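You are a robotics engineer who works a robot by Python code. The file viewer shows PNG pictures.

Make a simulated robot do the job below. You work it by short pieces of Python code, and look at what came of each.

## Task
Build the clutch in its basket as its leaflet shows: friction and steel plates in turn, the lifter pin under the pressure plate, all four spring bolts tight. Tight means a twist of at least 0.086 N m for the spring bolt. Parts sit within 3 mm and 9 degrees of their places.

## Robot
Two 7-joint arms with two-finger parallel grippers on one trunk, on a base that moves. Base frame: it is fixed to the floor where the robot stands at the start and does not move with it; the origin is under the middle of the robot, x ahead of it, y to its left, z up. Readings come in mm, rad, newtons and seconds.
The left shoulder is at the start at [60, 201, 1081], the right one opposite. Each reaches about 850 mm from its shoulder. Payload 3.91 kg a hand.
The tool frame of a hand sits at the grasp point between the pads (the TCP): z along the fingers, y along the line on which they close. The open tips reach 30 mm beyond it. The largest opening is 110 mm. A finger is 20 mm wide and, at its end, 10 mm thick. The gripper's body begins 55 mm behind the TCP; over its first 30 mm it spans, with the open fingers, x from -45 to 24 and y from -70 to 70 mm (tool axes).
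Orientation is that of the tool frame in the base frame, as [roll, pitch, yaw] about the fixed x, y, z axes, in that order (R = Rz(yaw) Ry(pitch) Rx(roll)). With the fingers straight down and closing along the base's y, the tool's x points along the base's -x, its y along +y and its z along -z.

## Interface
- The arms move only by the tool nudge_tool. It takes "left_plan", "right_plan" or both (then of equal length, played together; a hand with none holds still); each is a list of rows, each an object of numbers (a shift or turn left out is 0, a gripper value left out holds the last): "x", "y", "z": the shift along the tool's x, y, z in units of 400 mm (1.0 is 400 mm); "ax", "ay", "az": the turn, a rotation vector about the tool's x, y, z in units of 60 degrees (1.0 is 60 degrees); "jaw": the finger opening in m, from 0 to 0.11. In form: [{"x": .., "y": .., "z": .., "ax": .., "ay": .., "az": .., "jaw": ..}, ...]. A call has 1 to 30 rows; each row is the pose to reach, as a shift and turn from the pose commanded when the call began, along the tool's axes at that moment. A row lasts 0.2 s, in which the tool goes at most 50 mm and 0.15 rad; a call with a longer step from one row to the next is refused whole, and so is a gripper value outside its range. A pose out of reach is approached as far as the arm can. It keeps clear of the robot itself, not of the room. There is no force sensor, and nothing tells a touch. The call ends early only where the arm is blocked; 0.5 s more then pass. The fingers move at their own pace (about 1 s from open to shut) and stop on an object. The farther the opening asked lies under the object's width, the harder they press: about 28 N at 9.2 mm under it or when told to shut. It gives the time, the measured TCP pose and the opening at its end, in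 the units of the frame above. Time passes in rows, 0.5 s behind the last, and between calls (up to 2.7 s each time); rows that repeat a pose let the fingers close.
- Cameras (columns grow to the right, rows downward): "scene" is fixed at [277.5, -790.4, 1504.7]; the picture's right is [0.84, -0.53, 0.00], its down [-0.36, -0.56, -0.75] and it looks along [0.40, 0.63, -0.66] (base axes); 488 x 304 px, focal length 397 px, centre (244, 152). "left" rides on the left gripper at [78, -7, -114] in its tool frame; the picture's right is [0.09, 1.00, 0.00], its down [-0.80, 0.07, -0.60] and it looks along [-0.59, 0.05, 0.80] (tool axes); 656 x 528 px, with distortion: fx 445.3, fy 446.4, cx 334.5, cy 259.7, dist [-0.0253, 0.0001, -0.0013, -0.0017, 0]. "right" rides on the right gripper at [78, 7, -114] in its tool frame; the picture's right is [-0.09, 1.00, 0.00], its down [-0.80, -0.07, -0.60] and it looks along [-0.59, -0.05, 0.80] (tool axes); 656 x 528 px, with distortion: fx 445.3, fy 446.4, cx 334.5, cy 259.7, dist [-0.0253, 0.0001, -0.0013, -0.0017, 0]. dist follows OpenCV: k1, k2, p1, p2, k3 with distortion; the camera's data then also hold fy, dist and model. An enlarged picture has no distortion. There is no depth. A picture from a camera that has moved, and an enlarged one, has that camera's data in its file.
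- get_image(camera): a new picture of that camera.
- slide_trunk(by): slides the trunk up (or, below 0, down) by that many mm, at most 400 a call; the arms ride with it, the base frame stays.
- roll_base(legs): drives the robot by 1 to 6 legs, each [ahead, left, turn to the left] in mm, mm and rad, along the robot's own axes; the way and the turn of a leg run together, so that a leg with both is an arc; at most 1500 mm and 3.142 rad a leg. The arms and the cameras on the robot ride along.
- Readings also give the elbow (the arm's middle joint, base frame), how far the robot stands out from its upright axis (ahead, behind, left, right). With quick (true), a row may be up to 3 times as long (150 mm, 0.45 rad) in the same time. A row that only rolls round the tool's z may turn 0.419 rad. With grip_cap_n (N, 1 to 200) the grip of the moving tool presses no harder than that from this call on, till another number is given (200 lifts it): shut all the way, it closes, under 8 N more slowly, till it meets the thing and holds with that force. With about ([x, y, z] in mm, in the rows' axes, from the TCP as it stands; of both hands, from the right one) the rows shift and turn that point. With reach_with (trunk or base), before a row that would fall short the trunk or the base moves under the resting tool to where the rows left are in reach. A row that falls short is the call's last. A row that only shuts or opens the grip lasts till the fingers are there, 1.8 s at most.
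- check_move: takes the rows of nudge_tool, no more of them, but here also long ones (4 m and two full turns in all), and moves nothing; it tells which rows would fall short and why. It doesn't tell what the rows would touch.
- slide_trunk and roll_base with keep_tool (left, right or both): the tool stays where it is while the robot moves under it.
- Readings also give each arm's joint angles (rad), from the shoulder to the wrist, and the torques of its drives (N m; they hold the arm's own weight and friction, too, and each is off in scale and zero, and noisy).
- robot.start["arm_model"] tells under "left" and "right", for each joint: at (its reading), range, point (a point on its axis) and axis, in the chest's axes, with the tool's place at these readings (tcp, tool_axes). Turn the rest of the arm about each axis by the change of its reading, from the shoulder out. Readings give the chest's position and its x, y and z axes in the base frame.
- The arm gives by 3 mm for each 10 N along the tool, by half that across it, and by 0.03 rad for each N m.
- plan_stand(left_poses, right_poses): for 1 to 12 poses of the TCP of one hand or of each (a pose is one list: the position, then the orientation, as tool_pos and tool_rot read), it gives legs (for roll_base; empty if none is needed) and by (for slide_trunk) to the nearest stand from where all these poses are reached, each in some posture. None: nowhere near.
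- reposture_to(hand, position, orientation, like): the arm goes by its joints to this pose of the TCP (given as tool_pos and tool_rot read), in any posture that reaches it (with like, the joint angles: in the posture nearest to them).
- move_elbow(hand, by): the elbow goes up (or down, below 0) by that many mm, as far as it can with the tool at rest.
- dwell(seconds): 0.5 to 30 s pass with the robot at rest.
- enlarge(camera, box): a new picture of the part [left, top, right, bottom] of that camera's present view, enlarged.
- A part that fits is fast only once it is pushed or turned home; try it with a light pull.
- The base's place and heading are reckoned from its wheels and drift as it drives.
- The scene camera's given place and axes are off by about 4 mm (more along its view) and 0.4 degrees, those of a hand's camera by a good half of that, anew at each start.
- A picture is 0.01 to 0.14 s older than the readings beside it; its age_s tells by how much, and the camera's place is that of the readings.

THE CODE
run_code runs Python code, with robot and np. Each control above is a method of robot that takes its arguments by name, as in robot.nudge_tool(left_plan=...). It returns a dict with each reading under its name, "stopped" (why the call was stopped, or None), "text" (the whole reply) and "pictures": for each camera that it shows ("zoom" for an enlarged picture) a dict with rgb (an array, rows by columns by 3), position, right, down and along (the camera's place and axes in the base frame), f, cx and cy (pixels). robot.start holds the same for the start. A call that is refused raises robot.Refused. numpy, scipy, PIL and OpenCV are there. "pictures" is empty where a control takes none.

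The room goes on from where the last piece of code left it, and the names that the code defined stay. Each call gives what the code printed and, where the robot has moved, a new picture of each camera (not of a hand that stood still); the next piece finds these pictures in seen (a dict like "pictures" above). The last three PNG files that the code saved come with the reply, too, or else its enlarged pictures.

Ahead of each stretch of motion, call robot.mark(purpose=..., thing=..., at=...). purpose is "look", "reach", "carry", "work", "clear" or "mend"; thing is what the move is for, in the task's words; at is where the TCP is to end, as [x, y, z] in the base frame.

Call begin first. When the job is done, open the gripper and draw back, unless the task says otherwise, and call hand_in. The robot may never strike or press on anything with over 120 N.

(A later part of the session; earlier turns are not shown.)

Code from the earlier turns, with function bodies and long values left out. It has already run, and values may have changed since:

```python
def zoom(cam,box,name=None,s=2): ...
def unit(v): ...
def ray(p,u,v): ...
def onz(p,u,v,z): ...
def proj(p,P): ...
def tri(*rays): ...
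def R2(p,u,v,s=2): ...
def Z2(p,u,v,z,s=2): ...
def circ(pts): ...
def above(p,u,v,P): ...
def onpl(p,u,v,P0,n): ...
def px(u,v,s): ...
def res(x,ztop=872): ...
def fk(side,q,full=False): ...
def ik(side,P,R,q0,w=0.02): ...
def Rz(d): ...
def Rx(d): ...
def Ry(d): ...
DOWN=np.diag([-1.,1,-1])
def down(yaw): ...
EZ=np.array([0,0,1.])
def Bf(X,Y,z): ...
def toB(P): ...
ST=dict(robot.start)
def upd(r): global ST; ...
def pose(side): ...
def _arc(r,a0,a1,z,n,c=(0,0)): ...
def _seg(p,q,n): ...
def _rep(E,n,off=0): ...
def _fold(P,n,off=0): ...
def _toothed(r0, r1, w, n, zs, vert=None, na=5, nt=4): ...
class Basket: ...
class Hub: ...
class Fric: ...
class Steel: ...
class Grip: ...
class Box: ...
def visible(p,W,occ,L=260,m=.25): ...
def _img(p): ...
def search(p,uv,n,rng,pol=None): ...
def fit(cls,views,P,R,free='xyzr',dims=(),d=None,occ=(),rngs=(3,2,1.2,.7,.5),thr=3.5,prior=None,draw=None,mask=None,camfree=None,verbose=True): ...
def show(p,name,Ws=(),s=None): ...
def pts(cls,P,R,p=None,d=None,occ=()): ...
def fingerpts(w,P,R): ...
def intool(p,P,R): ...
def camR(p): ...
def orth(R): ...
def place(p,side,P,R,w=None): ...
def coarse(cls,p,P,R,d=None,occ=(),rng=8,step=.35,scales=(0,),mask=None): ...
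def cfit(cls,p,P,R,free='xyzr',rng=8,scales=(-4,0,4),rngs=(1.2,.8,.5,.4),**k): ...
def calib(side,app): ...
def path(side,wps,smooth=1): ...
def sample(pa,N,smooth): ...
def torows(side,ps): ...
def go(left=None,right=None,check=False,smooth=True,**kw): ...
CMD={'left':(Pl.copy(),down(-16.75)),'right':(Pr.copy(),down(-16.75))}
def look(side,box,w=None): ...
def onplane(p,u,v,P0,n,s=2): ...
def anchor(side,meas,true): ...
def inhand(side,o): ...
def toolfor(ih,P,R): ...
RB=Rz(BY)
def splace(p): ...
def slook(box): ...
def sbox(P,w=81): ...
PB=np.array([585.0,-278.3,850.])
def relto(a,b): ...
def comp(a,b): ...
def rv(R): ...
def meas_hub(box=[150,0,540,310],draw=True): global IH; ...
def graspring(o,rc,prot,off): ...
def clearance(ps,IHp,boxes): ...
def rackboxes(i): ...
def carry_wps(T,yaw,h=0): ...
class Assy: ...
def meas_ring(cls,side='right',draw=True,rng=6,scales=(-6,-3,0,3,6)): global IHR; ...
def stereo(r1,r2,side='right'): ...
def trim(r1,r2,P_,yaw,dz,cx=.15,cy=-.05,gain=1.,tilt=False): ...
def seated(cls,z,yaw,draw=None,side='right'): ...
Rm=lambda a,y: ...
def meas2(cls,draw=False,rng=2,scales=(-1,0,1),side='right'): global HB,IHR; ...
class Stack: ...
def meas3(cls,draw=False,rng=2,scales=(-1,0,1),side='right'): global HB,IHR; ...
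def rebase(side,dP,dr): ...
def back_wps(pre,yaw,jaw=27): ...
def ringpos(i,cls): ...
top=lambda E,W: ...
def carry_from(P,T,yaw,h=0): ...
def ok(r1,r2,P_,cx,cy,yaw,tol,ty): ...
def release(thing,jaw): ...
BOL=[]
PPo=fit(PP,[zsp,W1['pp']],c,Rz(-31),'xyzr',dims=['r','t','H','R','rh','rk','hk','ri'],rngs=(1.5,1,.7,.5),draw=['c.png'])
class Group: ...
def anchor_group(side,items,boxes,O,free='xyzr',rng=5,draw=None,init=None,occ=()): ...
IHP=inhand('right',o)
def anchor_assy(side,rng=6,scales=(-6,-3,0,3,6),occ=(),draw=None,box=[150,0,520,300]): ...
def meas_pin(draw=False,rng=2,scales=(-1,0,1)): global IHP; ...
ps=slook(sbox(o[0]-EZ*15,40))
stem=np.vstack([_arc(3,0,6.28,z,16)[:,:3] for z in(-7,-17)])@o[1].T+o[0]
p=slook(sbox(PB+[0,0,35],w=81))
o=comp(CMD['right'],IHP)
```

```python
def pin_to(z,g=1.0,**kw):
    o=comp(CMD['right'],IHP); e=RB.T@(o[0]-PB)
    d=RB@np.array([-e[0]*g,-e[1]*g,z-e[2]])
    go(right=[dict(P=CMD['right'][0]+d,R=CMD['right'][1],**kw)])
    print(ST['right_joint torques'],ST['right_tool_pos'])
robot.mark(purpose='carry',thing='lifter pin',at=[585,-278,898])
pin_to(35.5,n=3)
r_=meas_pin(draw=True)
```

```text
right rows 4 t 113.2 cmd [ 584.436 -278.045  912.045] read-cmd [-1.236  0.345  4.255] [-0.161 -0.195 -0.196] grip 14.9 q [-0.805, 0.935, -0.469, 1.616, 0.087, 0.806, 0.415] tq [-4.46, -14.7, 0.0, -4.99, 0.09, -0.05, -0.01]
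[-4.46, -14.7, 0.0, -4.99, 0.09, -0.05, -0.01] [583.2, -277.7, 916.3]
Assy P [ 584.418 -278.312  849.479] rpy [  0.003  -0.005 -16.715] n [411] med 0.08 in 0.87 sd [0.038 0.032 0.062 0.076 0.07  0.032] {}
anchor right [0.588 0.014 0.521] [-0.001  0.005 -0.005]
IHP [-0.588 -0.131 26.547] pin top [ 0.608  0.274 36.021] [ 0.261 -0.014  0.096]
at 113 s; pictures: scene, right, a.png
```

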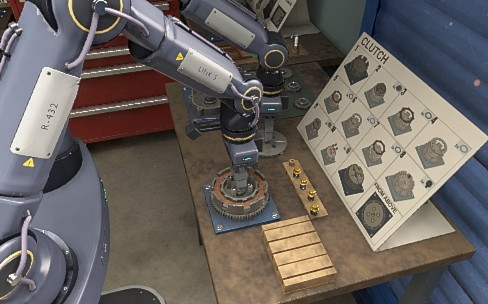

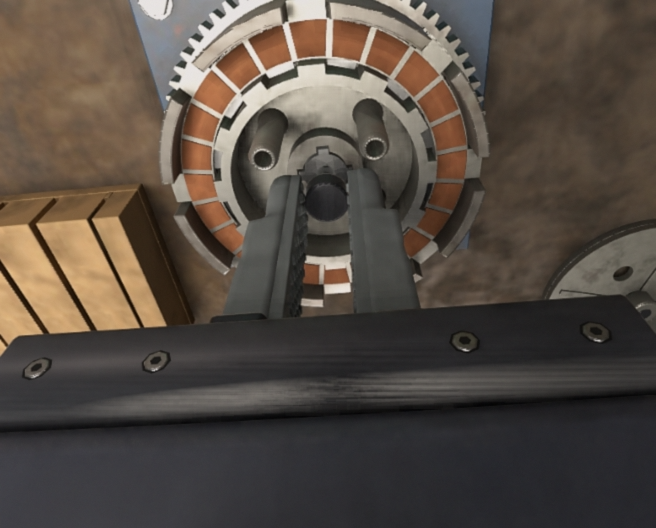

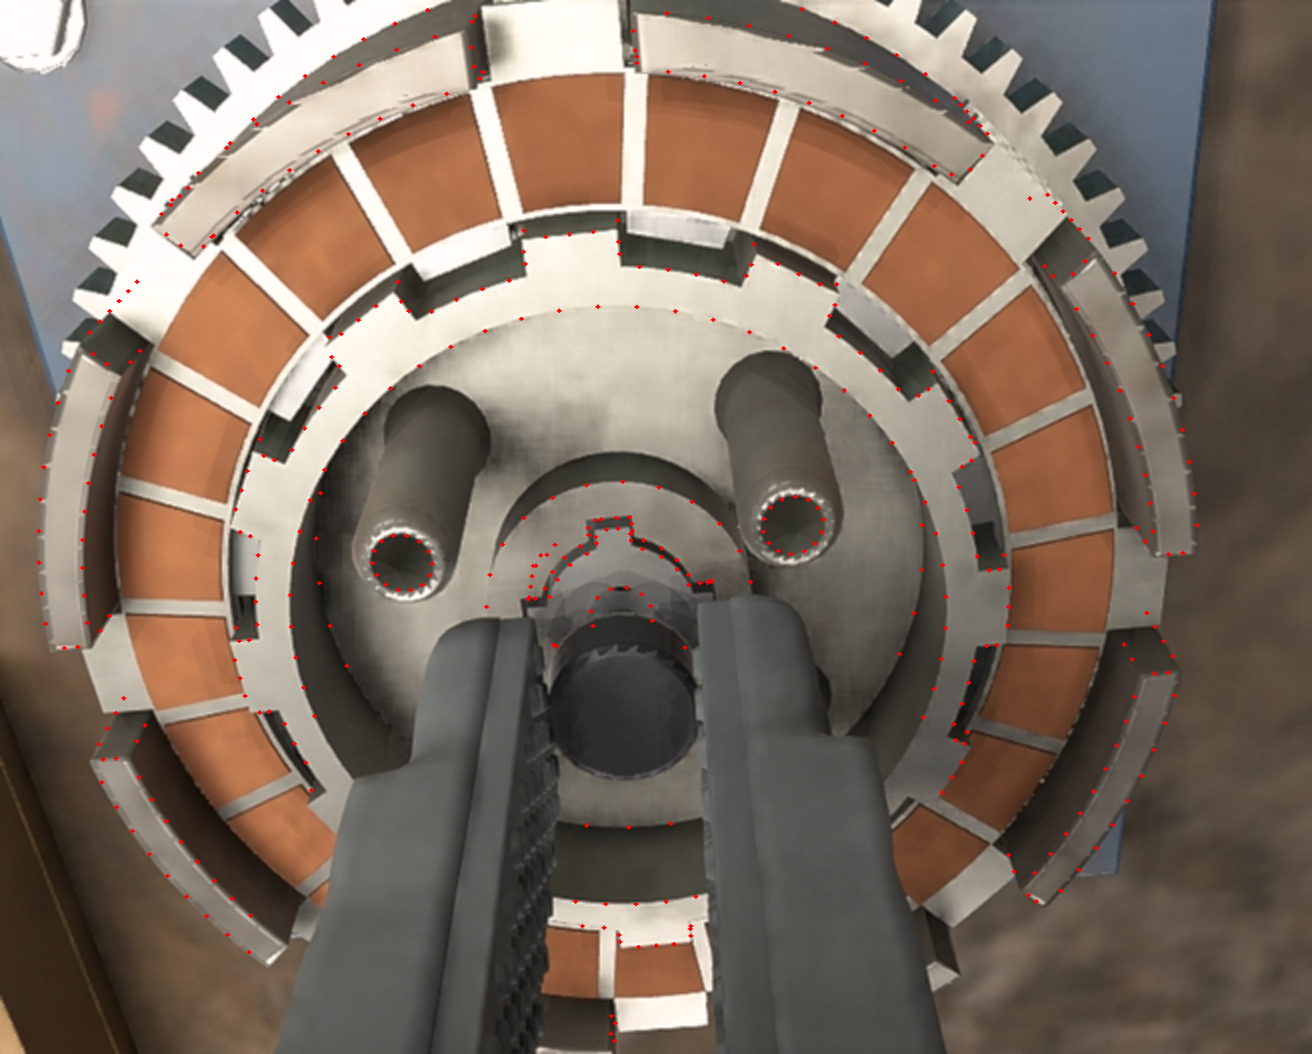

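```python
pin_to(29,g=0.75,n=3)
r_=meas_pin(draw=True)
```

```text
right rows 4 t 114.4 cmd [ 584.527 -278.097  905.545] read-cmd [-1.727 -0.503  3.455] [-0.16  -0.2   -0.191] grip 14.9 q [-0.799, 0.949, -0.466, 1.621, 0.091, 0.787, 0.415] tq [-4.35, -15.38, 0.08, -4.46, 0.12, 0.03, -0.01]
[-4.35, -15.38, 0.08, -4.46, 0.12, 0.03, -0.01] [582.8, -278.6, 909.0]
Assy P [ 585.058 -278.725  850.41 ] rpy [ -0.061   0.13  -16.772] n [400] med 0.08 in 0.84 sd [0.039 0.031 0.059 0.072 0.07  0.032] {}
anchor right [-0.195  0.404 -0.412] [ 0.021 -0.142  0.052]
IHP [-0.535 -0.187 26.546] pin top [-0.144  0.373 28.59 ] [ 0.321 -0.143  0.148]
at 114 s; pictures: scene, right, a.png
```

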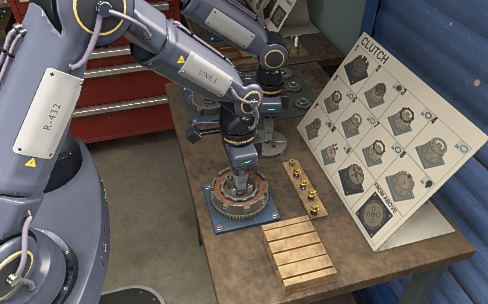

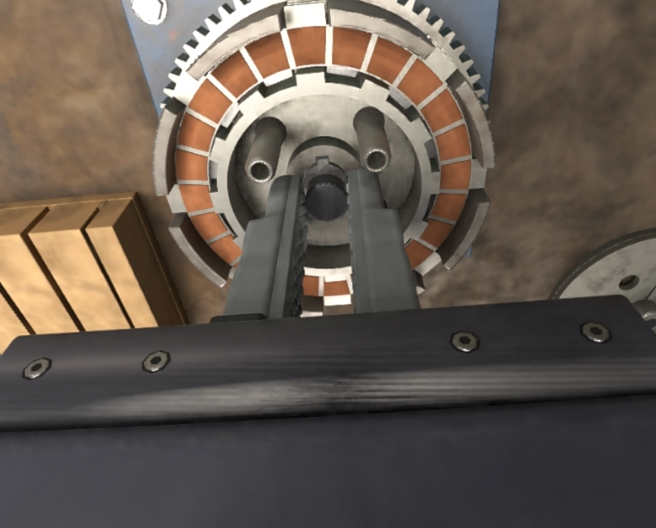

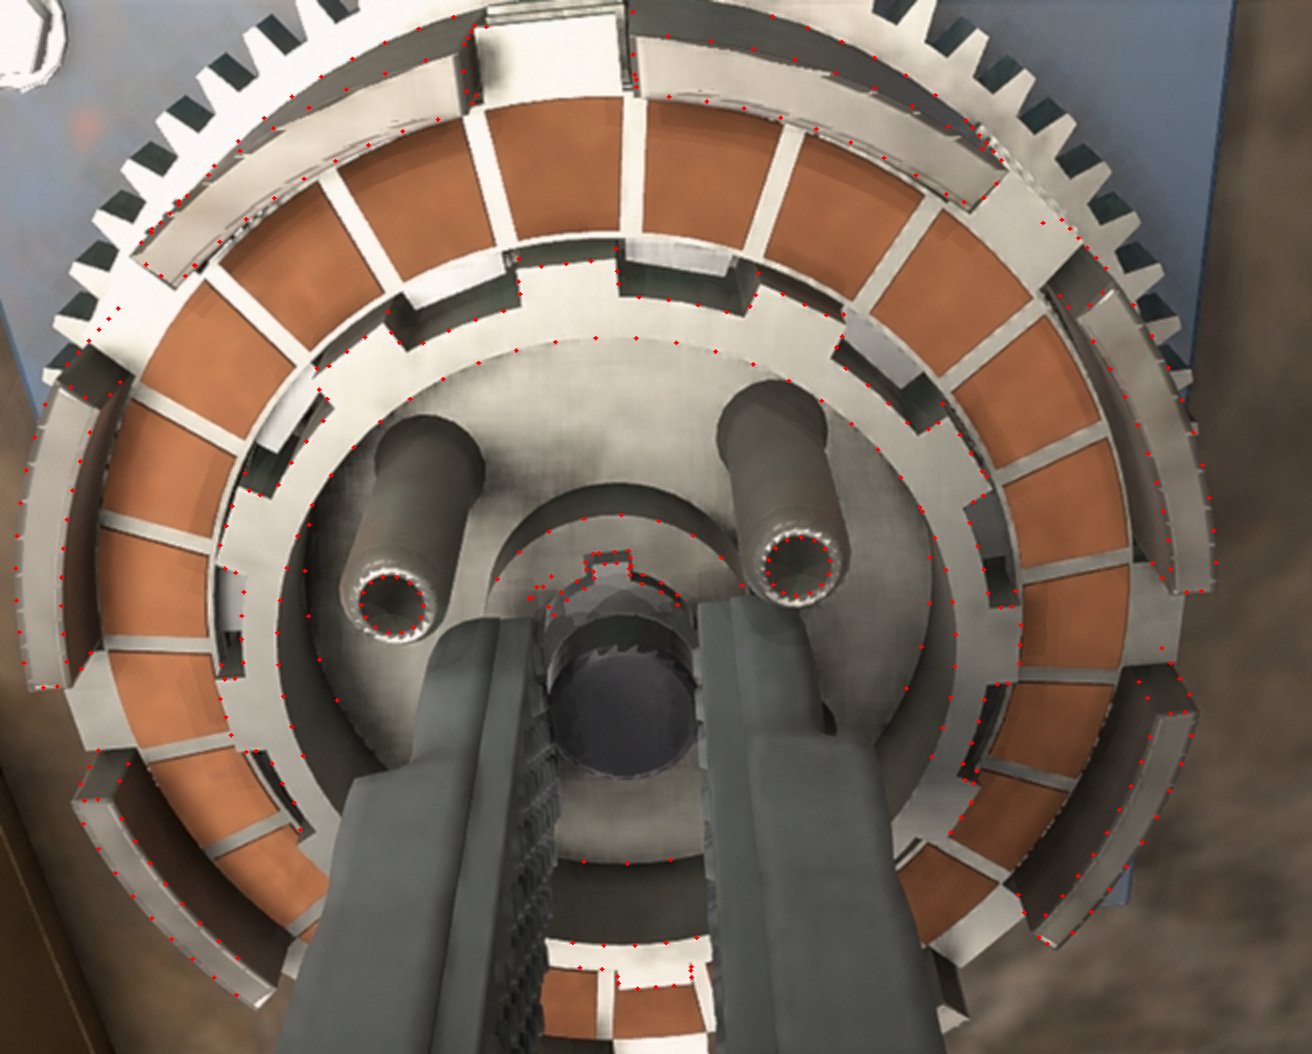

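```python
pin_to(20.6,g=0.6,n=3)
r_=meas_pin(draw=True)
```

```text
right rows 4 t 115.7 cmd [ 584.35  -277.931  897.144] read-cmd [-1.25  -0.769  4.156] [-0.18  -0.059 -0.244] grip 14.9 q [-0.791, 0.963, -0.461, 1.623, 0.093, 0.77, 0.414] tq [-4.51, -14.75, 0.12, -4.01, 0.16, 0.07, -0.02]
[-4.51, -14.75, 0.12, -4.01, 0.16, 0.07, -0.02] [583.1, -278.7, 901.3]
Assy P [ 585.033 -278.492  849.42 ] rpy [ -0.034   0.03  -16.722] n [392] med 0.08 in 0.85 sd [0.04  0.032 0.057 0.076 0.066 0.033] {}
anchor right [-0.065  0.172  0.58 ] [ 0.024 -0.038  0.002]
IHP [-0.598 -0.27  26.546] pin top [-0.092  0.228 21.18 ] [ 0.355 -0.173  0.15 ]
at 116 s; pictures: scene, right, a.png
```

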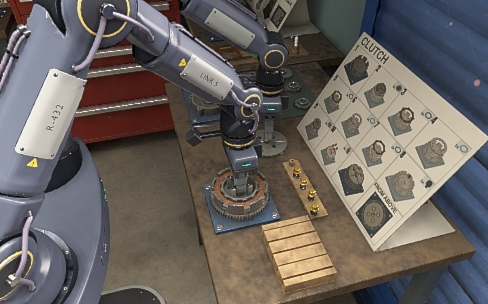

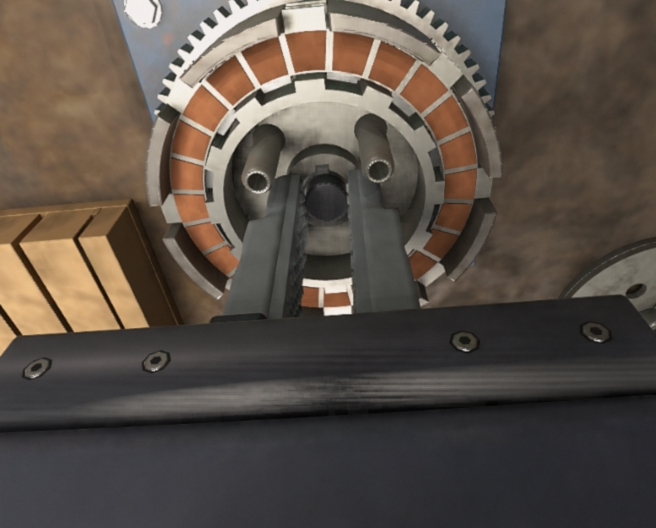

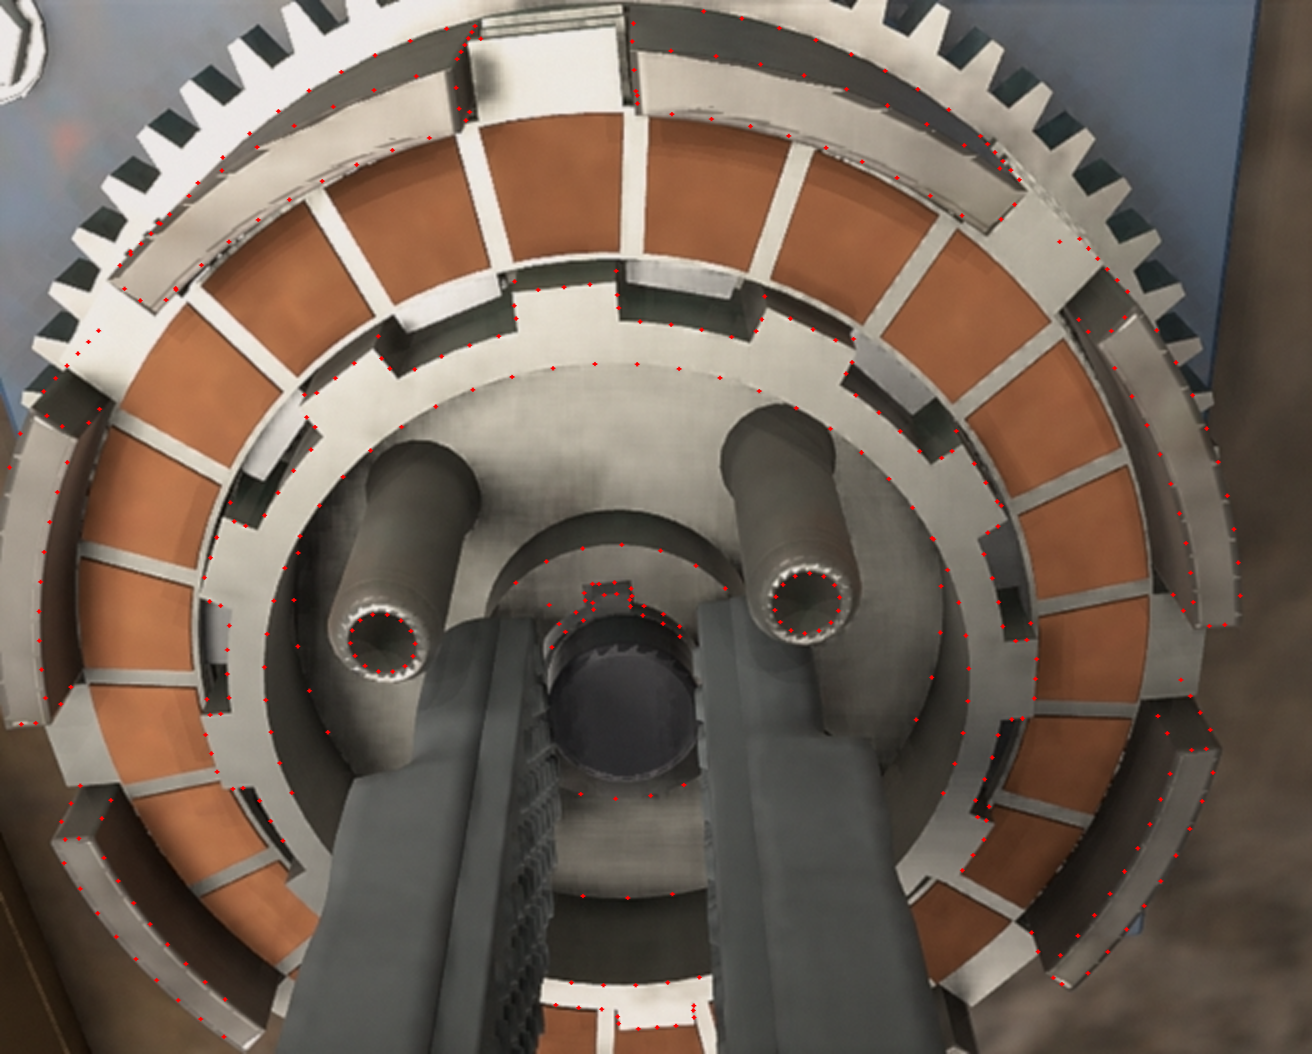

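```python
print(PP.d, Bolt.d)
p=look('left',[150,0,520,300])
show(p,'b.png',[pts(PP,PPo[0],PPo[1],p)])
o=cfit(PP,p,PPo[0],PPo[1],'xyzrt',rng=6,scales=(-6,-3,0,3,6),rngs=(1,.7,.5,.4),draw=['a.png'])
print(o,PPo)
```

```text
{'r': 54.14, 't': 3.95, 'H': 8.6, 'R': 26.04, 'rh': 5.64, 'rk': 8.1, 'hk': 12.2, 'ri': 3.88, 'rl': 49.0, 'rw': 1.5} {'a': 5.9, 'h': 8.15, 'rf': 9.1, 'tf': 2.0}
PP P [ 752.711 -140.543  824.029] rpy [  0.155   0.089 -30.976] n [193] med 0.04 in 0.93 sd [0.028 0.022 0.073 0.088 0.081 0.065] {}
(array([ 752.711, -140.543,  824.029]), array([[ 0.857,  0.515, -0.   ],
       [-0.515,  0.857, -0.003],
       [-0.002,  0.003,  1.   ]]), {'r': 54.14, 't': 3.95, 'H': 8.6, 'R': 26.04, 'rh': 5.64, 'rk': 8.1, 'hk': 12.2, 'ri': 3.88, 'rl': 49.0, 'rw': 1.5}) (array([ 754.06 , -140.855,  822.729]), array([[ 0.856,  0.518,  0.   ],
       [-0.518,  0.856,  0.   ],
       [ 0.   ,  0.   ,  1.   ]]), {'r': np.float64(54.14270228074551), 't': np.float64(3.9496702912557238), 'H': np.float64(8.606184021471936), 'R': np.float64(26.03743858387421), 'rh': np.float64(5.644279752656682), 'rk': np.float64(8.37623060618064), 'hk': np.float64(12.326316247192757), 'ri': np.float64(3.87648353644356), 'rl': 49.0, 'rw': 1.5})
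at 116 s; pictures: b.png, a.png
```

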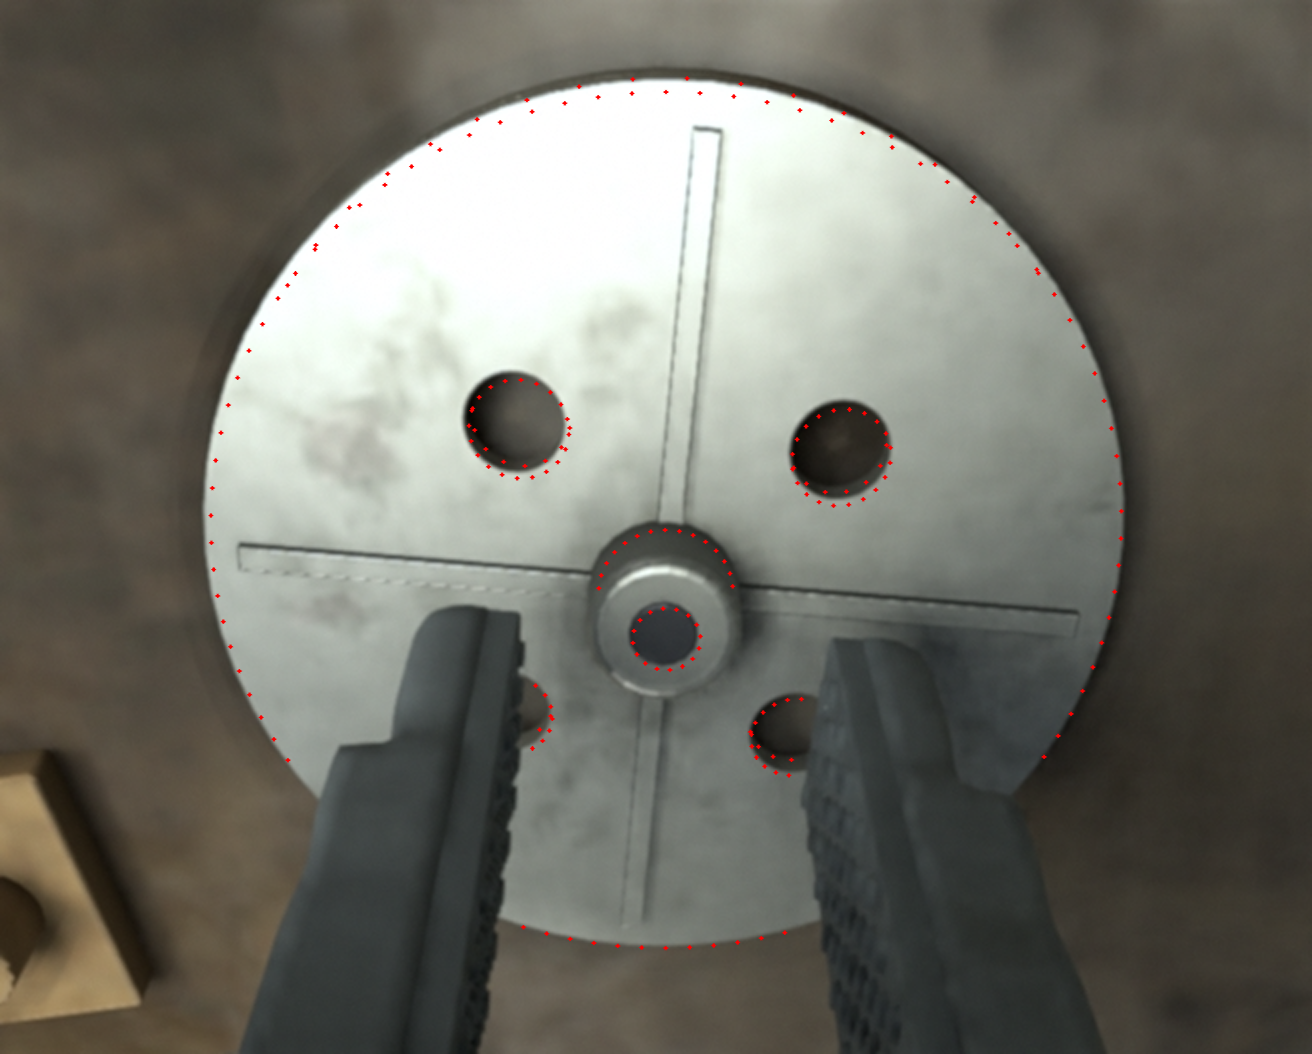

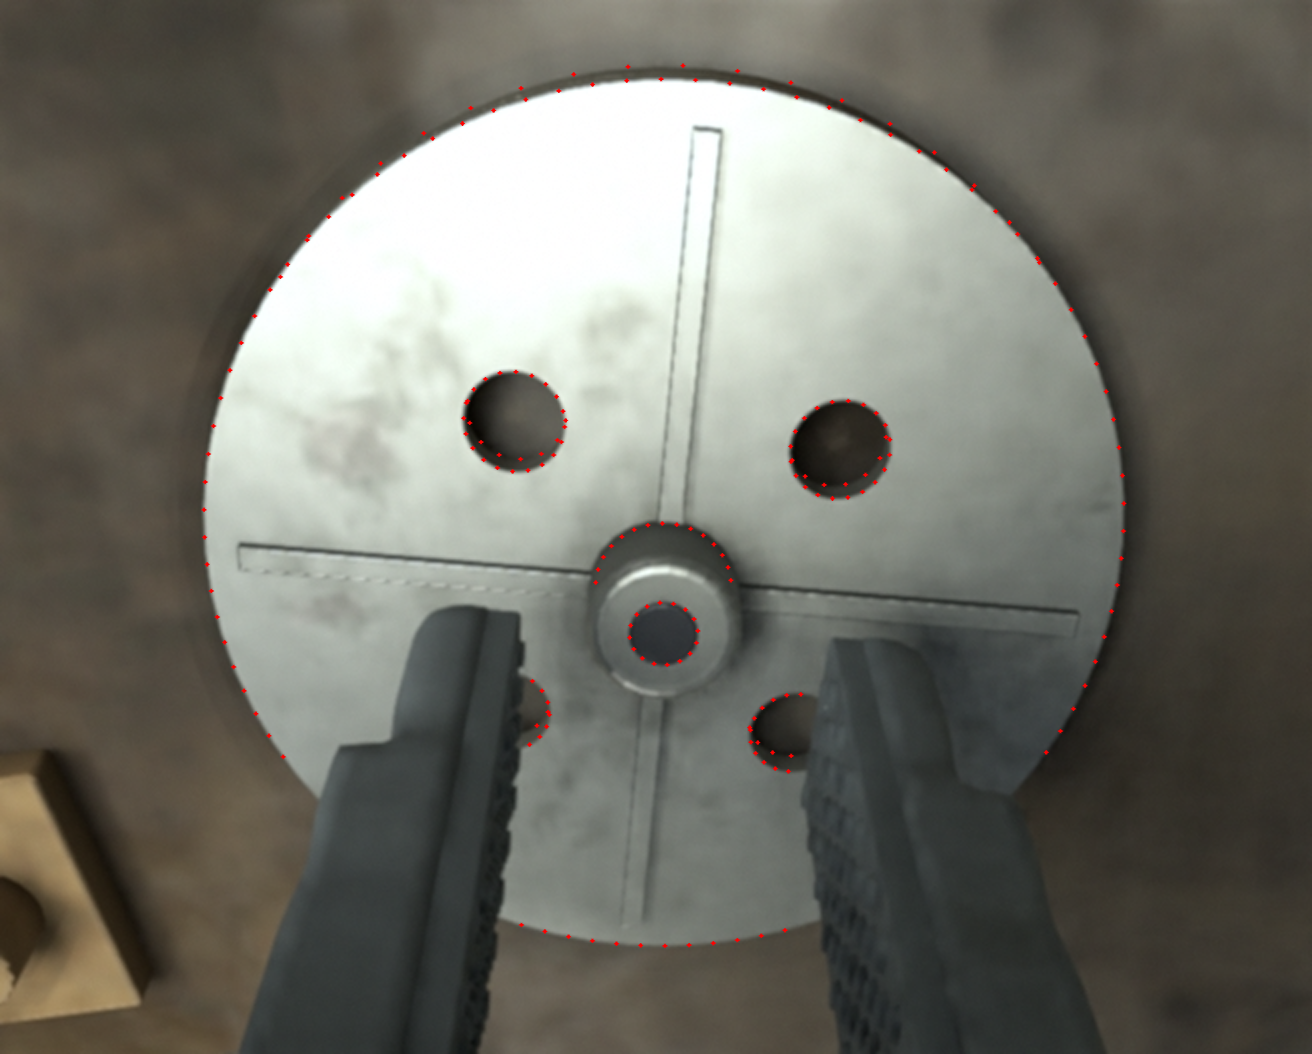

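```python
anchor('left',o,PPo)
p=zoom('scene',[335,160,425,240],'a.png')
p=zoom('scene',[380,125,480,215],'b.png')
p=slook(sbox(BOL[2][0]-[0,0,12],w=60));show(p,'c.png',[])
```

```text
anchor left [ 1.352 -0.14  -1.299] [-0.179  0.004 -0.192]
at 116 s; pictures: a.png, b.png, c.png
```

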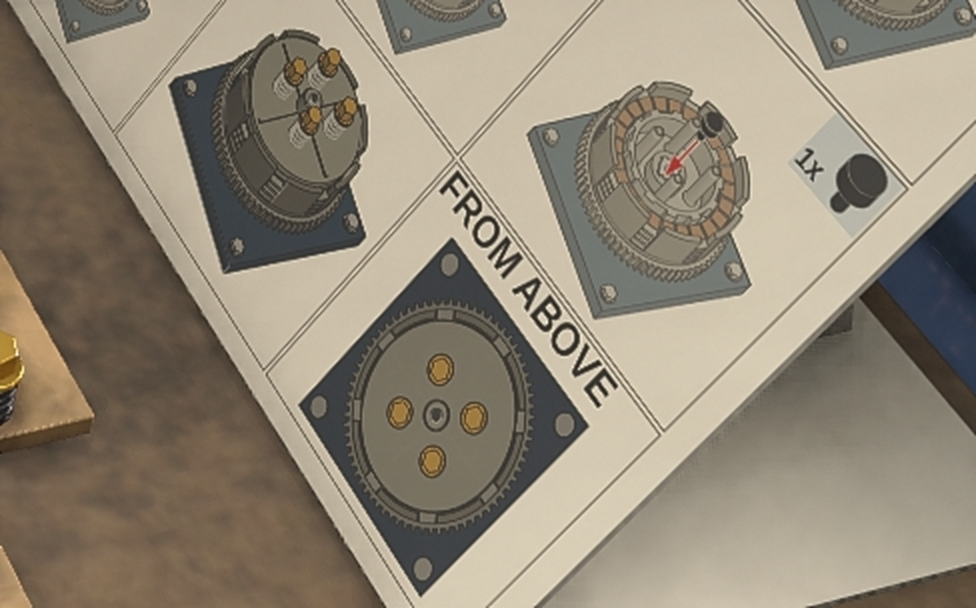

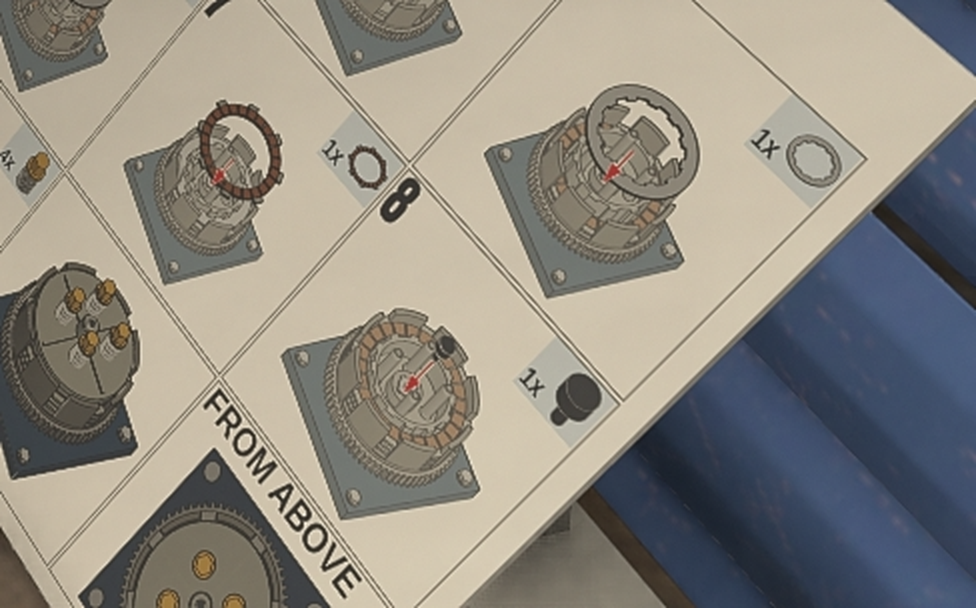

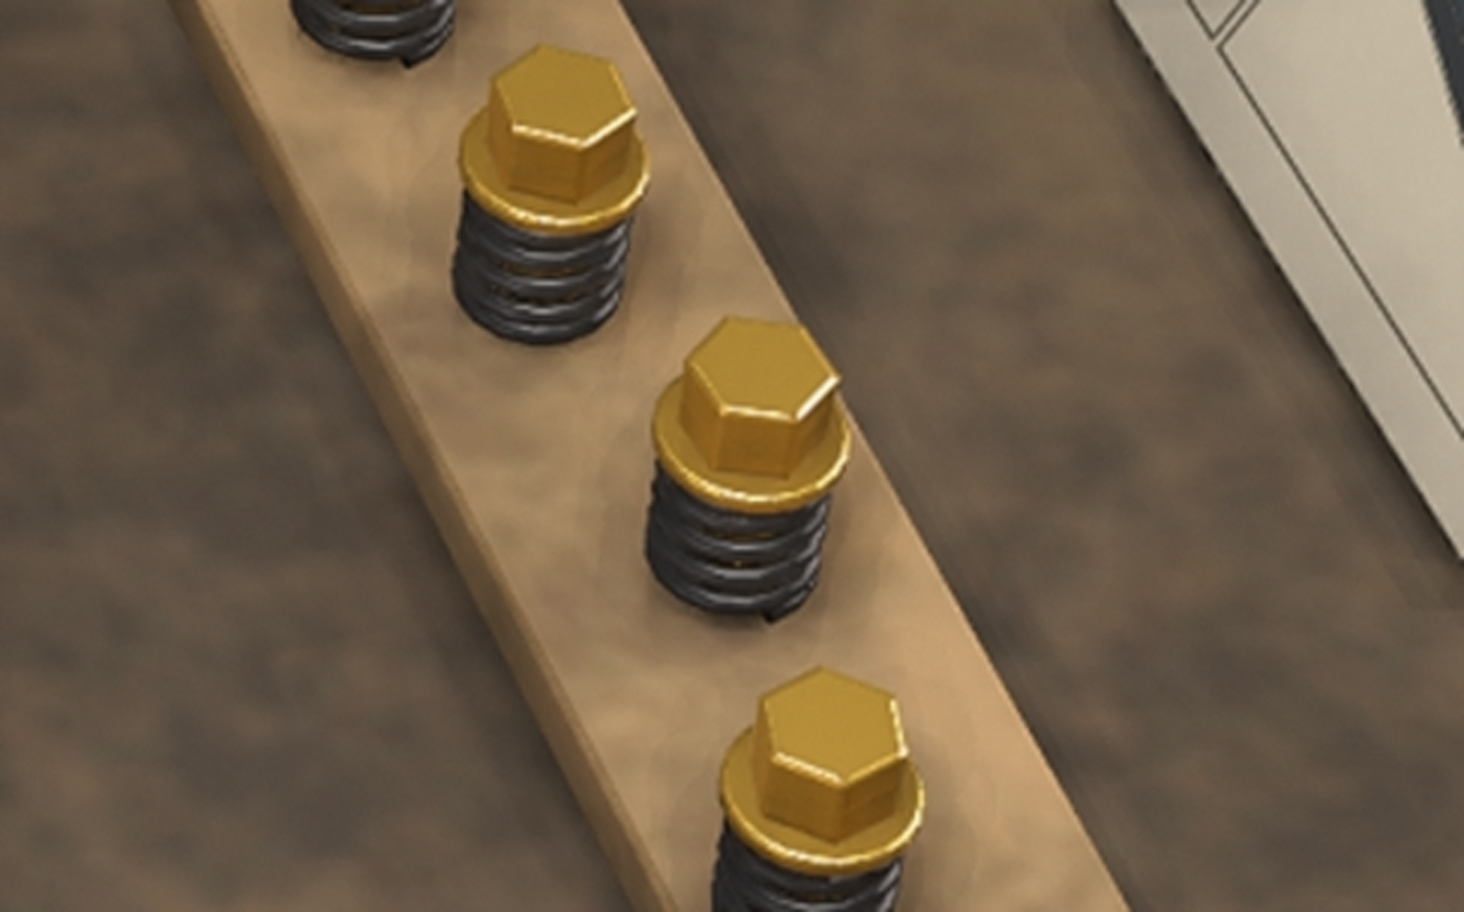

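```python
PL=PPo[0]+[0,0,34.2]; RL=PPo[1]@DOWN
print(RL,down(-31.17))
PL=PL-RL@np.array([-0.6,0,0])
P0,R0=CMD['right']
robot.mark(purpose='clear',thing='lifter pin',at=[float(v) for v in P0+[0,0,45]])
go(right=[dict(P=P0,R=R0,jaw=23,n=3),dict(P=P0+[0,0,48],R=R0,jaw=23,v=22)],left=[dict(P=PL,R=RL,jaw=28,n=5)],smooth=False)
p=look('right',[150,0,520,300])
b=cfit(Assy,p,PB,RB,'xyzrt',rng=3,scales=(-2,0,2),rngs=(1,.7,.5,.4))
anchor('right',b,(PB,RB))
p=look('right',[250,70,410,200])
o=fit(Pin,[p],PB+[0,0,21],RB,'xy',rngs=(.8,.5,.4),draw=['a.png']);print(relto((PB,RB),o))
p=slook(sbox(PB+[0,0,25],w=60));show(p,'b.png',[pts(Pin,PB+[0,0,21],RB,p)])
p=look('left',[150,0,520,300])
o=cfit(PP,p,PPo[0],PPo[1],'xyzrt',rng=3,scales=(-2,0,2),rngs=(1,.7,.5,.4),draw=['c.png']);print(inhand('left',o)[0])
```

```text
[[-0.856  0.518  0.   ]
 [ 0.518  0.856  0.   ]
 [ 0.     0.    -1.   ]] [[-0.856  0.518  0.   ]
 [ 0.518  0.856  0.   ]
 [ 0.     0.    -1.   ]]
left rows 6 t 117.4 cmd [ 753.546 -140.545  856.929] read-cmd [-2.246 -1.955  3.871] [ 0.374  0.108 -0.207] grip 28.5 q [-0.126, 1.004, -0.183, 1.281, -0.258, 0.894, -0.065] tq [-5.17, -13.44, 1.62, -3.92, -0.01, -0.02, -0.06]
right rows 6 t 117.4 cmd [ 584.286 -277.759  945.723] read-cmd [-0.886 -0.141  1.777] [-0.132  0.018 -0.303] grip 22.7 q [-0.831, 0.878, -0.482, 1.595, 0.07, 0.888, 0.431] tq [-4.36, -13.76, -0.12, -5.16, 0.1, -0.04, 0.05]
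Assy P [ 584.313 -278.98   850.942] rpy [  0.128  -0.23  -16.696] n [466] med 0.07 in 0.86 sd [0.039 0.033 0.07  0.081 0.065 0.03 ] {}
anchor right [ 1.113  0.773 -0.944] [-0.056  0.257 -0.024]
Pin P [ 585.237 -278.52   871.   ] rpy [  0.     0.   -16.72] n [62] med 0.08 in 0.89 sd [0.046 0.054] {}
(array([ 0.29 , -0.142, 21.   ]), array([[ 1., -0.,  0.],
       [-0.,  1.,  0.],
       [ 0.,  0.,  1.]]))
PP P [ 754.173 -141.489  823.629] rpy [ -0.124  -0.242 -30.967] n [174] med 0.03 in 0.94 sd [0.031 0.022 0.064 0.082 0.149 0.064] {}
[-1.026 -0.484 33.301]
at 117 s; pictures: scene, right, left, a.png, b.png, c.png
```

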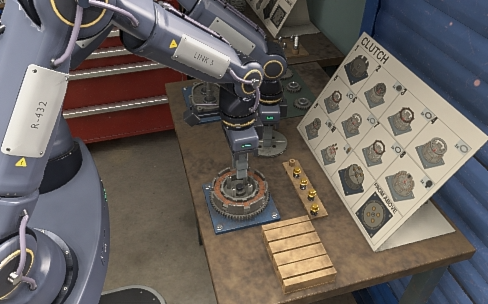

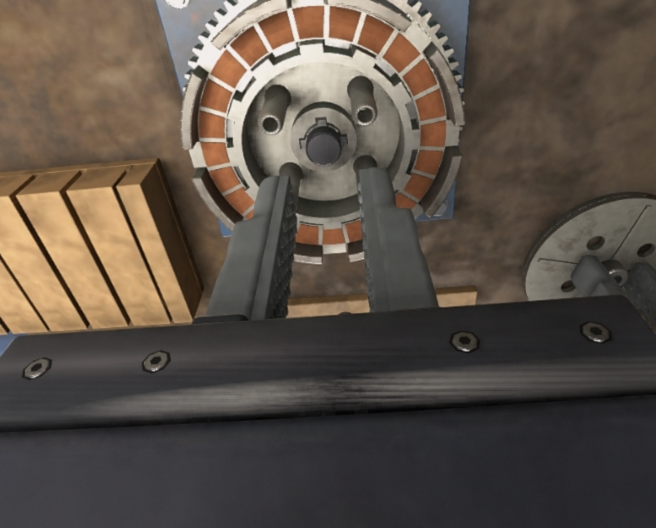

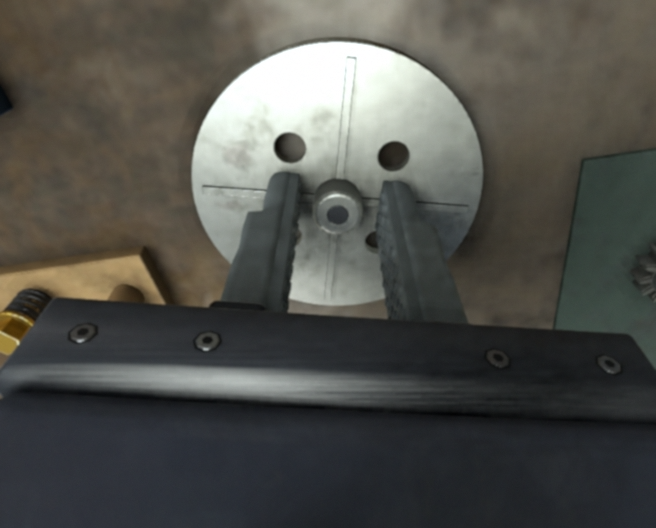

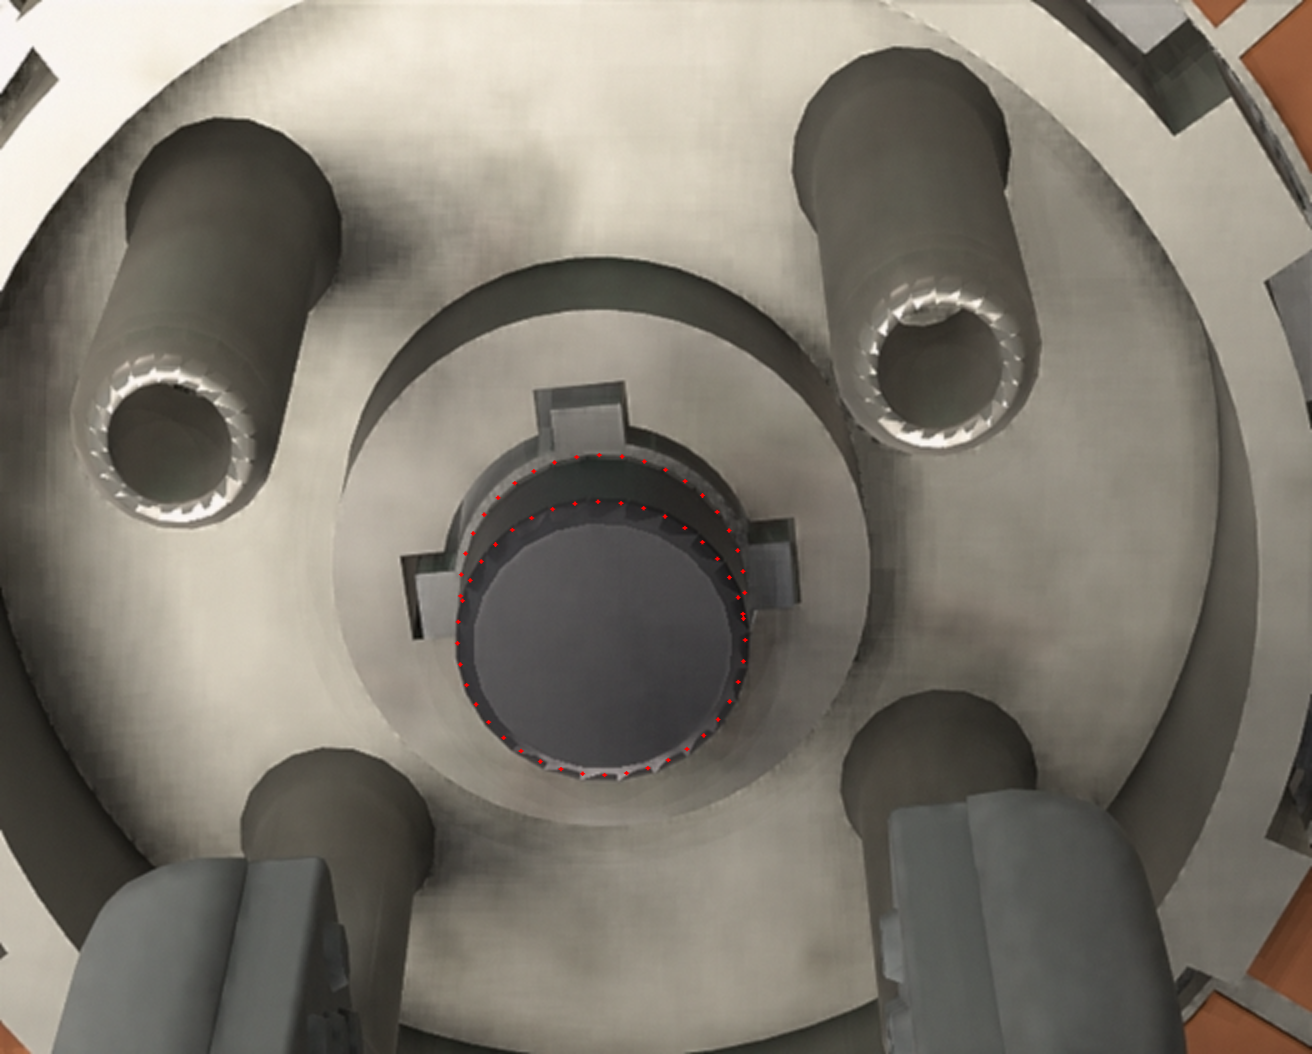

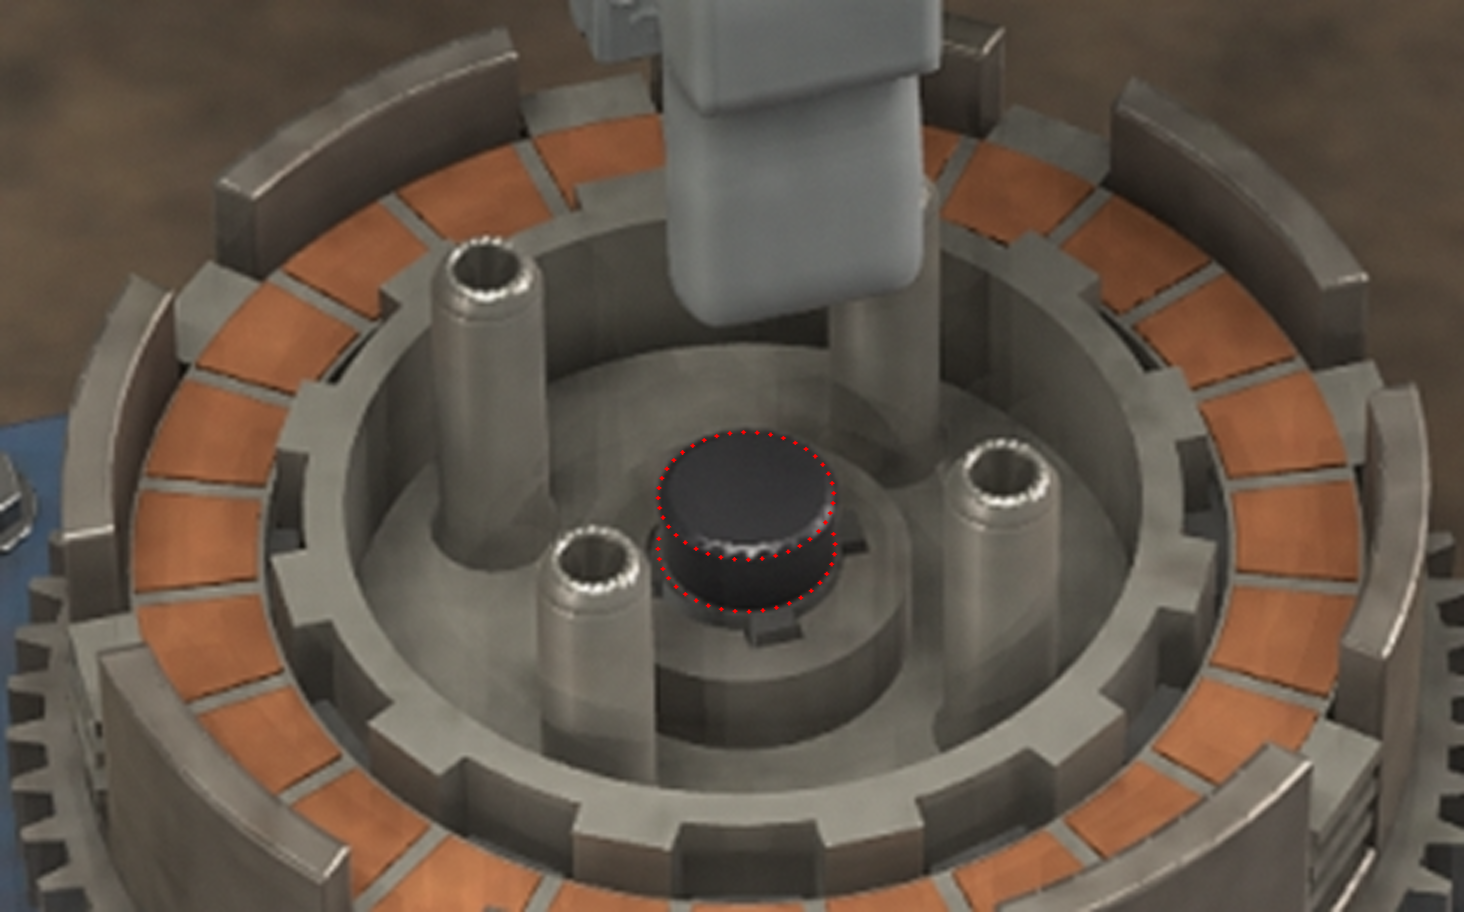

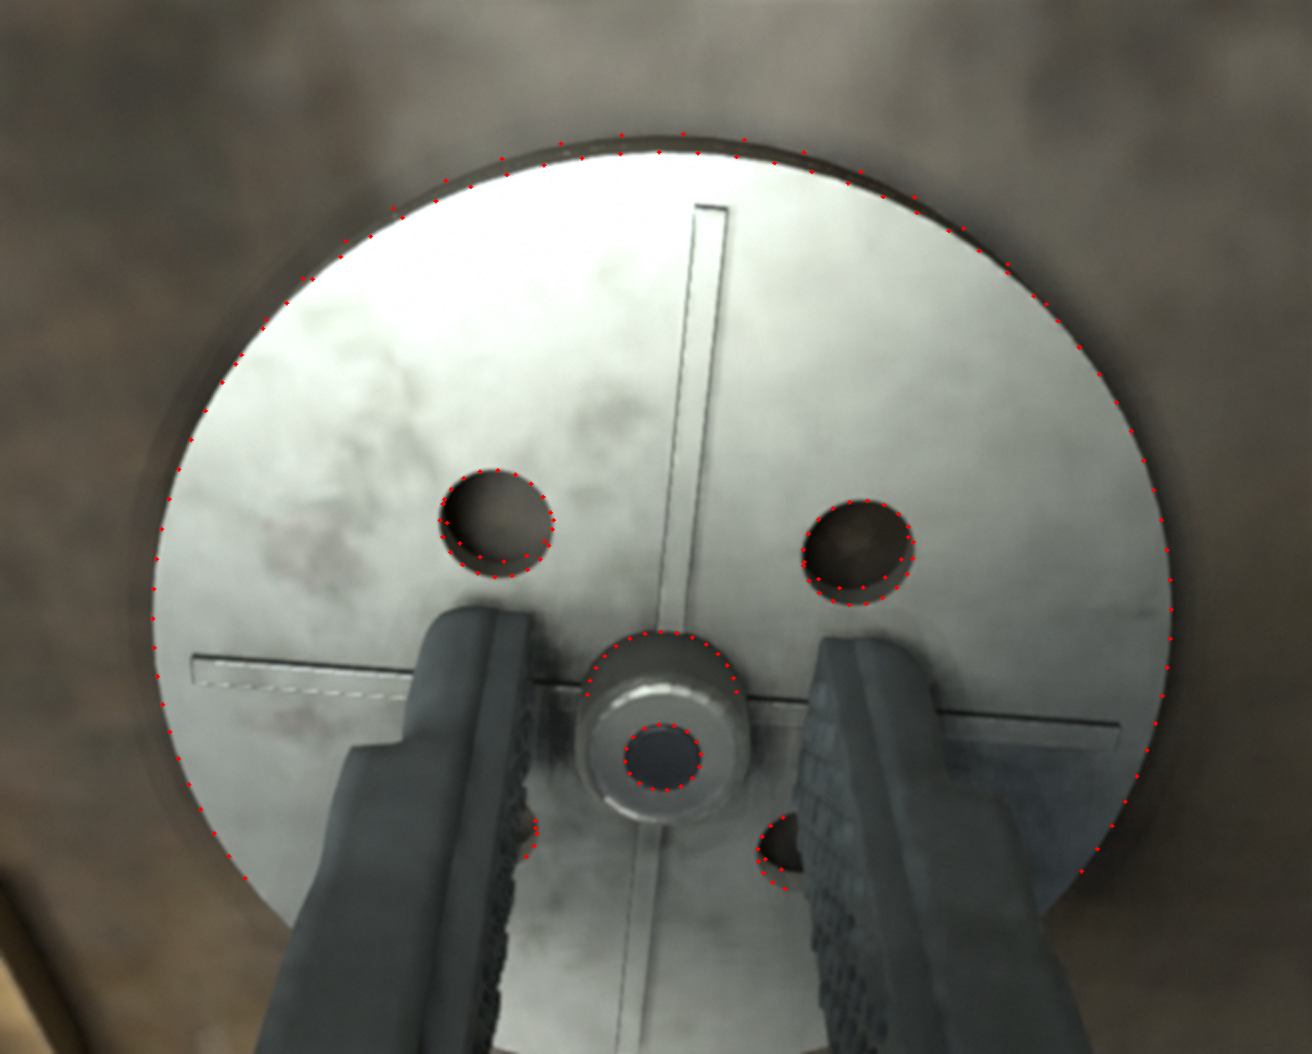

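```python
anchor('left',o,PPo)
AX=np.array([-0.8,-0.15,0])
def yawof(R): return np.degrees(np.arctan2(R[1,0],R[0,0]))
def bolt_pose(i,yaw,up=0):
    R=down(yaw); return BOL[i][0]+[0,0,25.3+up]-R@AX,R
Pg,Rg=bolt_pose(3,yawof(BOL[3][1])+30,up=20)
print(Pg,yawof(BOL[3][1]))
P0,R0=CMD['right']
wr=[dict(P=P0*0.3+Pg*0.7+[0,0,20],R=down(-5),jaw=22),dict(P=Pg,R=Rg,jaw=22,v=25)]
wl=[dict(P=CMD['left'][0],R=CMD['left'][1],jaw=8,n=5)]
go(right=wr,left=wl,check=True)
```

```text
anchor left [-0.027  0.502 -0.894] [ 0.231  0.143 -0.201]
[ 701.124 -395.605  894.398] -30.910520752424386
7 every row is in reach
at 117 s; pictures: scene
```

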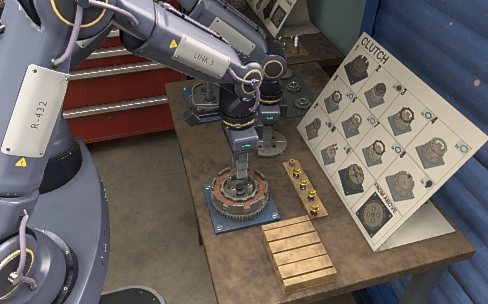

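```python
robot.mark(purpose='reach',thing='pressure plate knob (left hand) and first spring bolt (right hand)',at=[float(v) for v in Pg])
go(right=wr,left=wl)
p=look('left',[150,0,520,300])
o=cfit(PP,p,PPo[0],PPo[1],'xyzrt',rng=3,scales=(-2,0,2),rngs=(1,.7,.5,.4),draw=['c.png']);IHPP=inhand('left',o);print(IHPP[0],rv(DOWN.T@IHPP[1]))
p=look('right',[250,100,560,260])
show(p,'a.png',[pts(Bolt,BOL[i][0],BOL[i][1],p) for i in range(4)])
```

```text
left rows 7 t 119.2 cmd [ 753.519 -140.042  856.035] read-cmd [-2.319 -2.158  4.965] [ 0.056  0.152 -0.063] grip 16.8 q [-0.126, 1.0, -0.183, 1.285, -0.258, 0.892, -0.066] tq [-4.98, -12.82, 1.94, -4.37, 0.11, 0.13, -0.1]
right rows 7 t 119.2 cmd [ 701.124 -395.605  894.398] read-cmd [-2.024 -1.295  3.202] [-0.322 -0.11   0.017] grip 22.7 q [-0.419, 1.126, -0.38, 1.079, -0.003, 1.049, -0.04] tq [-6.75, -19.41, 0.03, -5.54, 0.03, -0.03, 0.08]
PP P [ 754.688 -140.577  822.436] rpy [  0.043  -0.002 -31.177] n [167] med 0.03 in 0.95 sd [0.032 0.023 0.063 0.075 0.136 0.07 ] {}
[-1.419  0.08  33.594] [-0.08  -0.244  0.192]
at 119 s; pictures: scene, right, left, c.png, a.png
```

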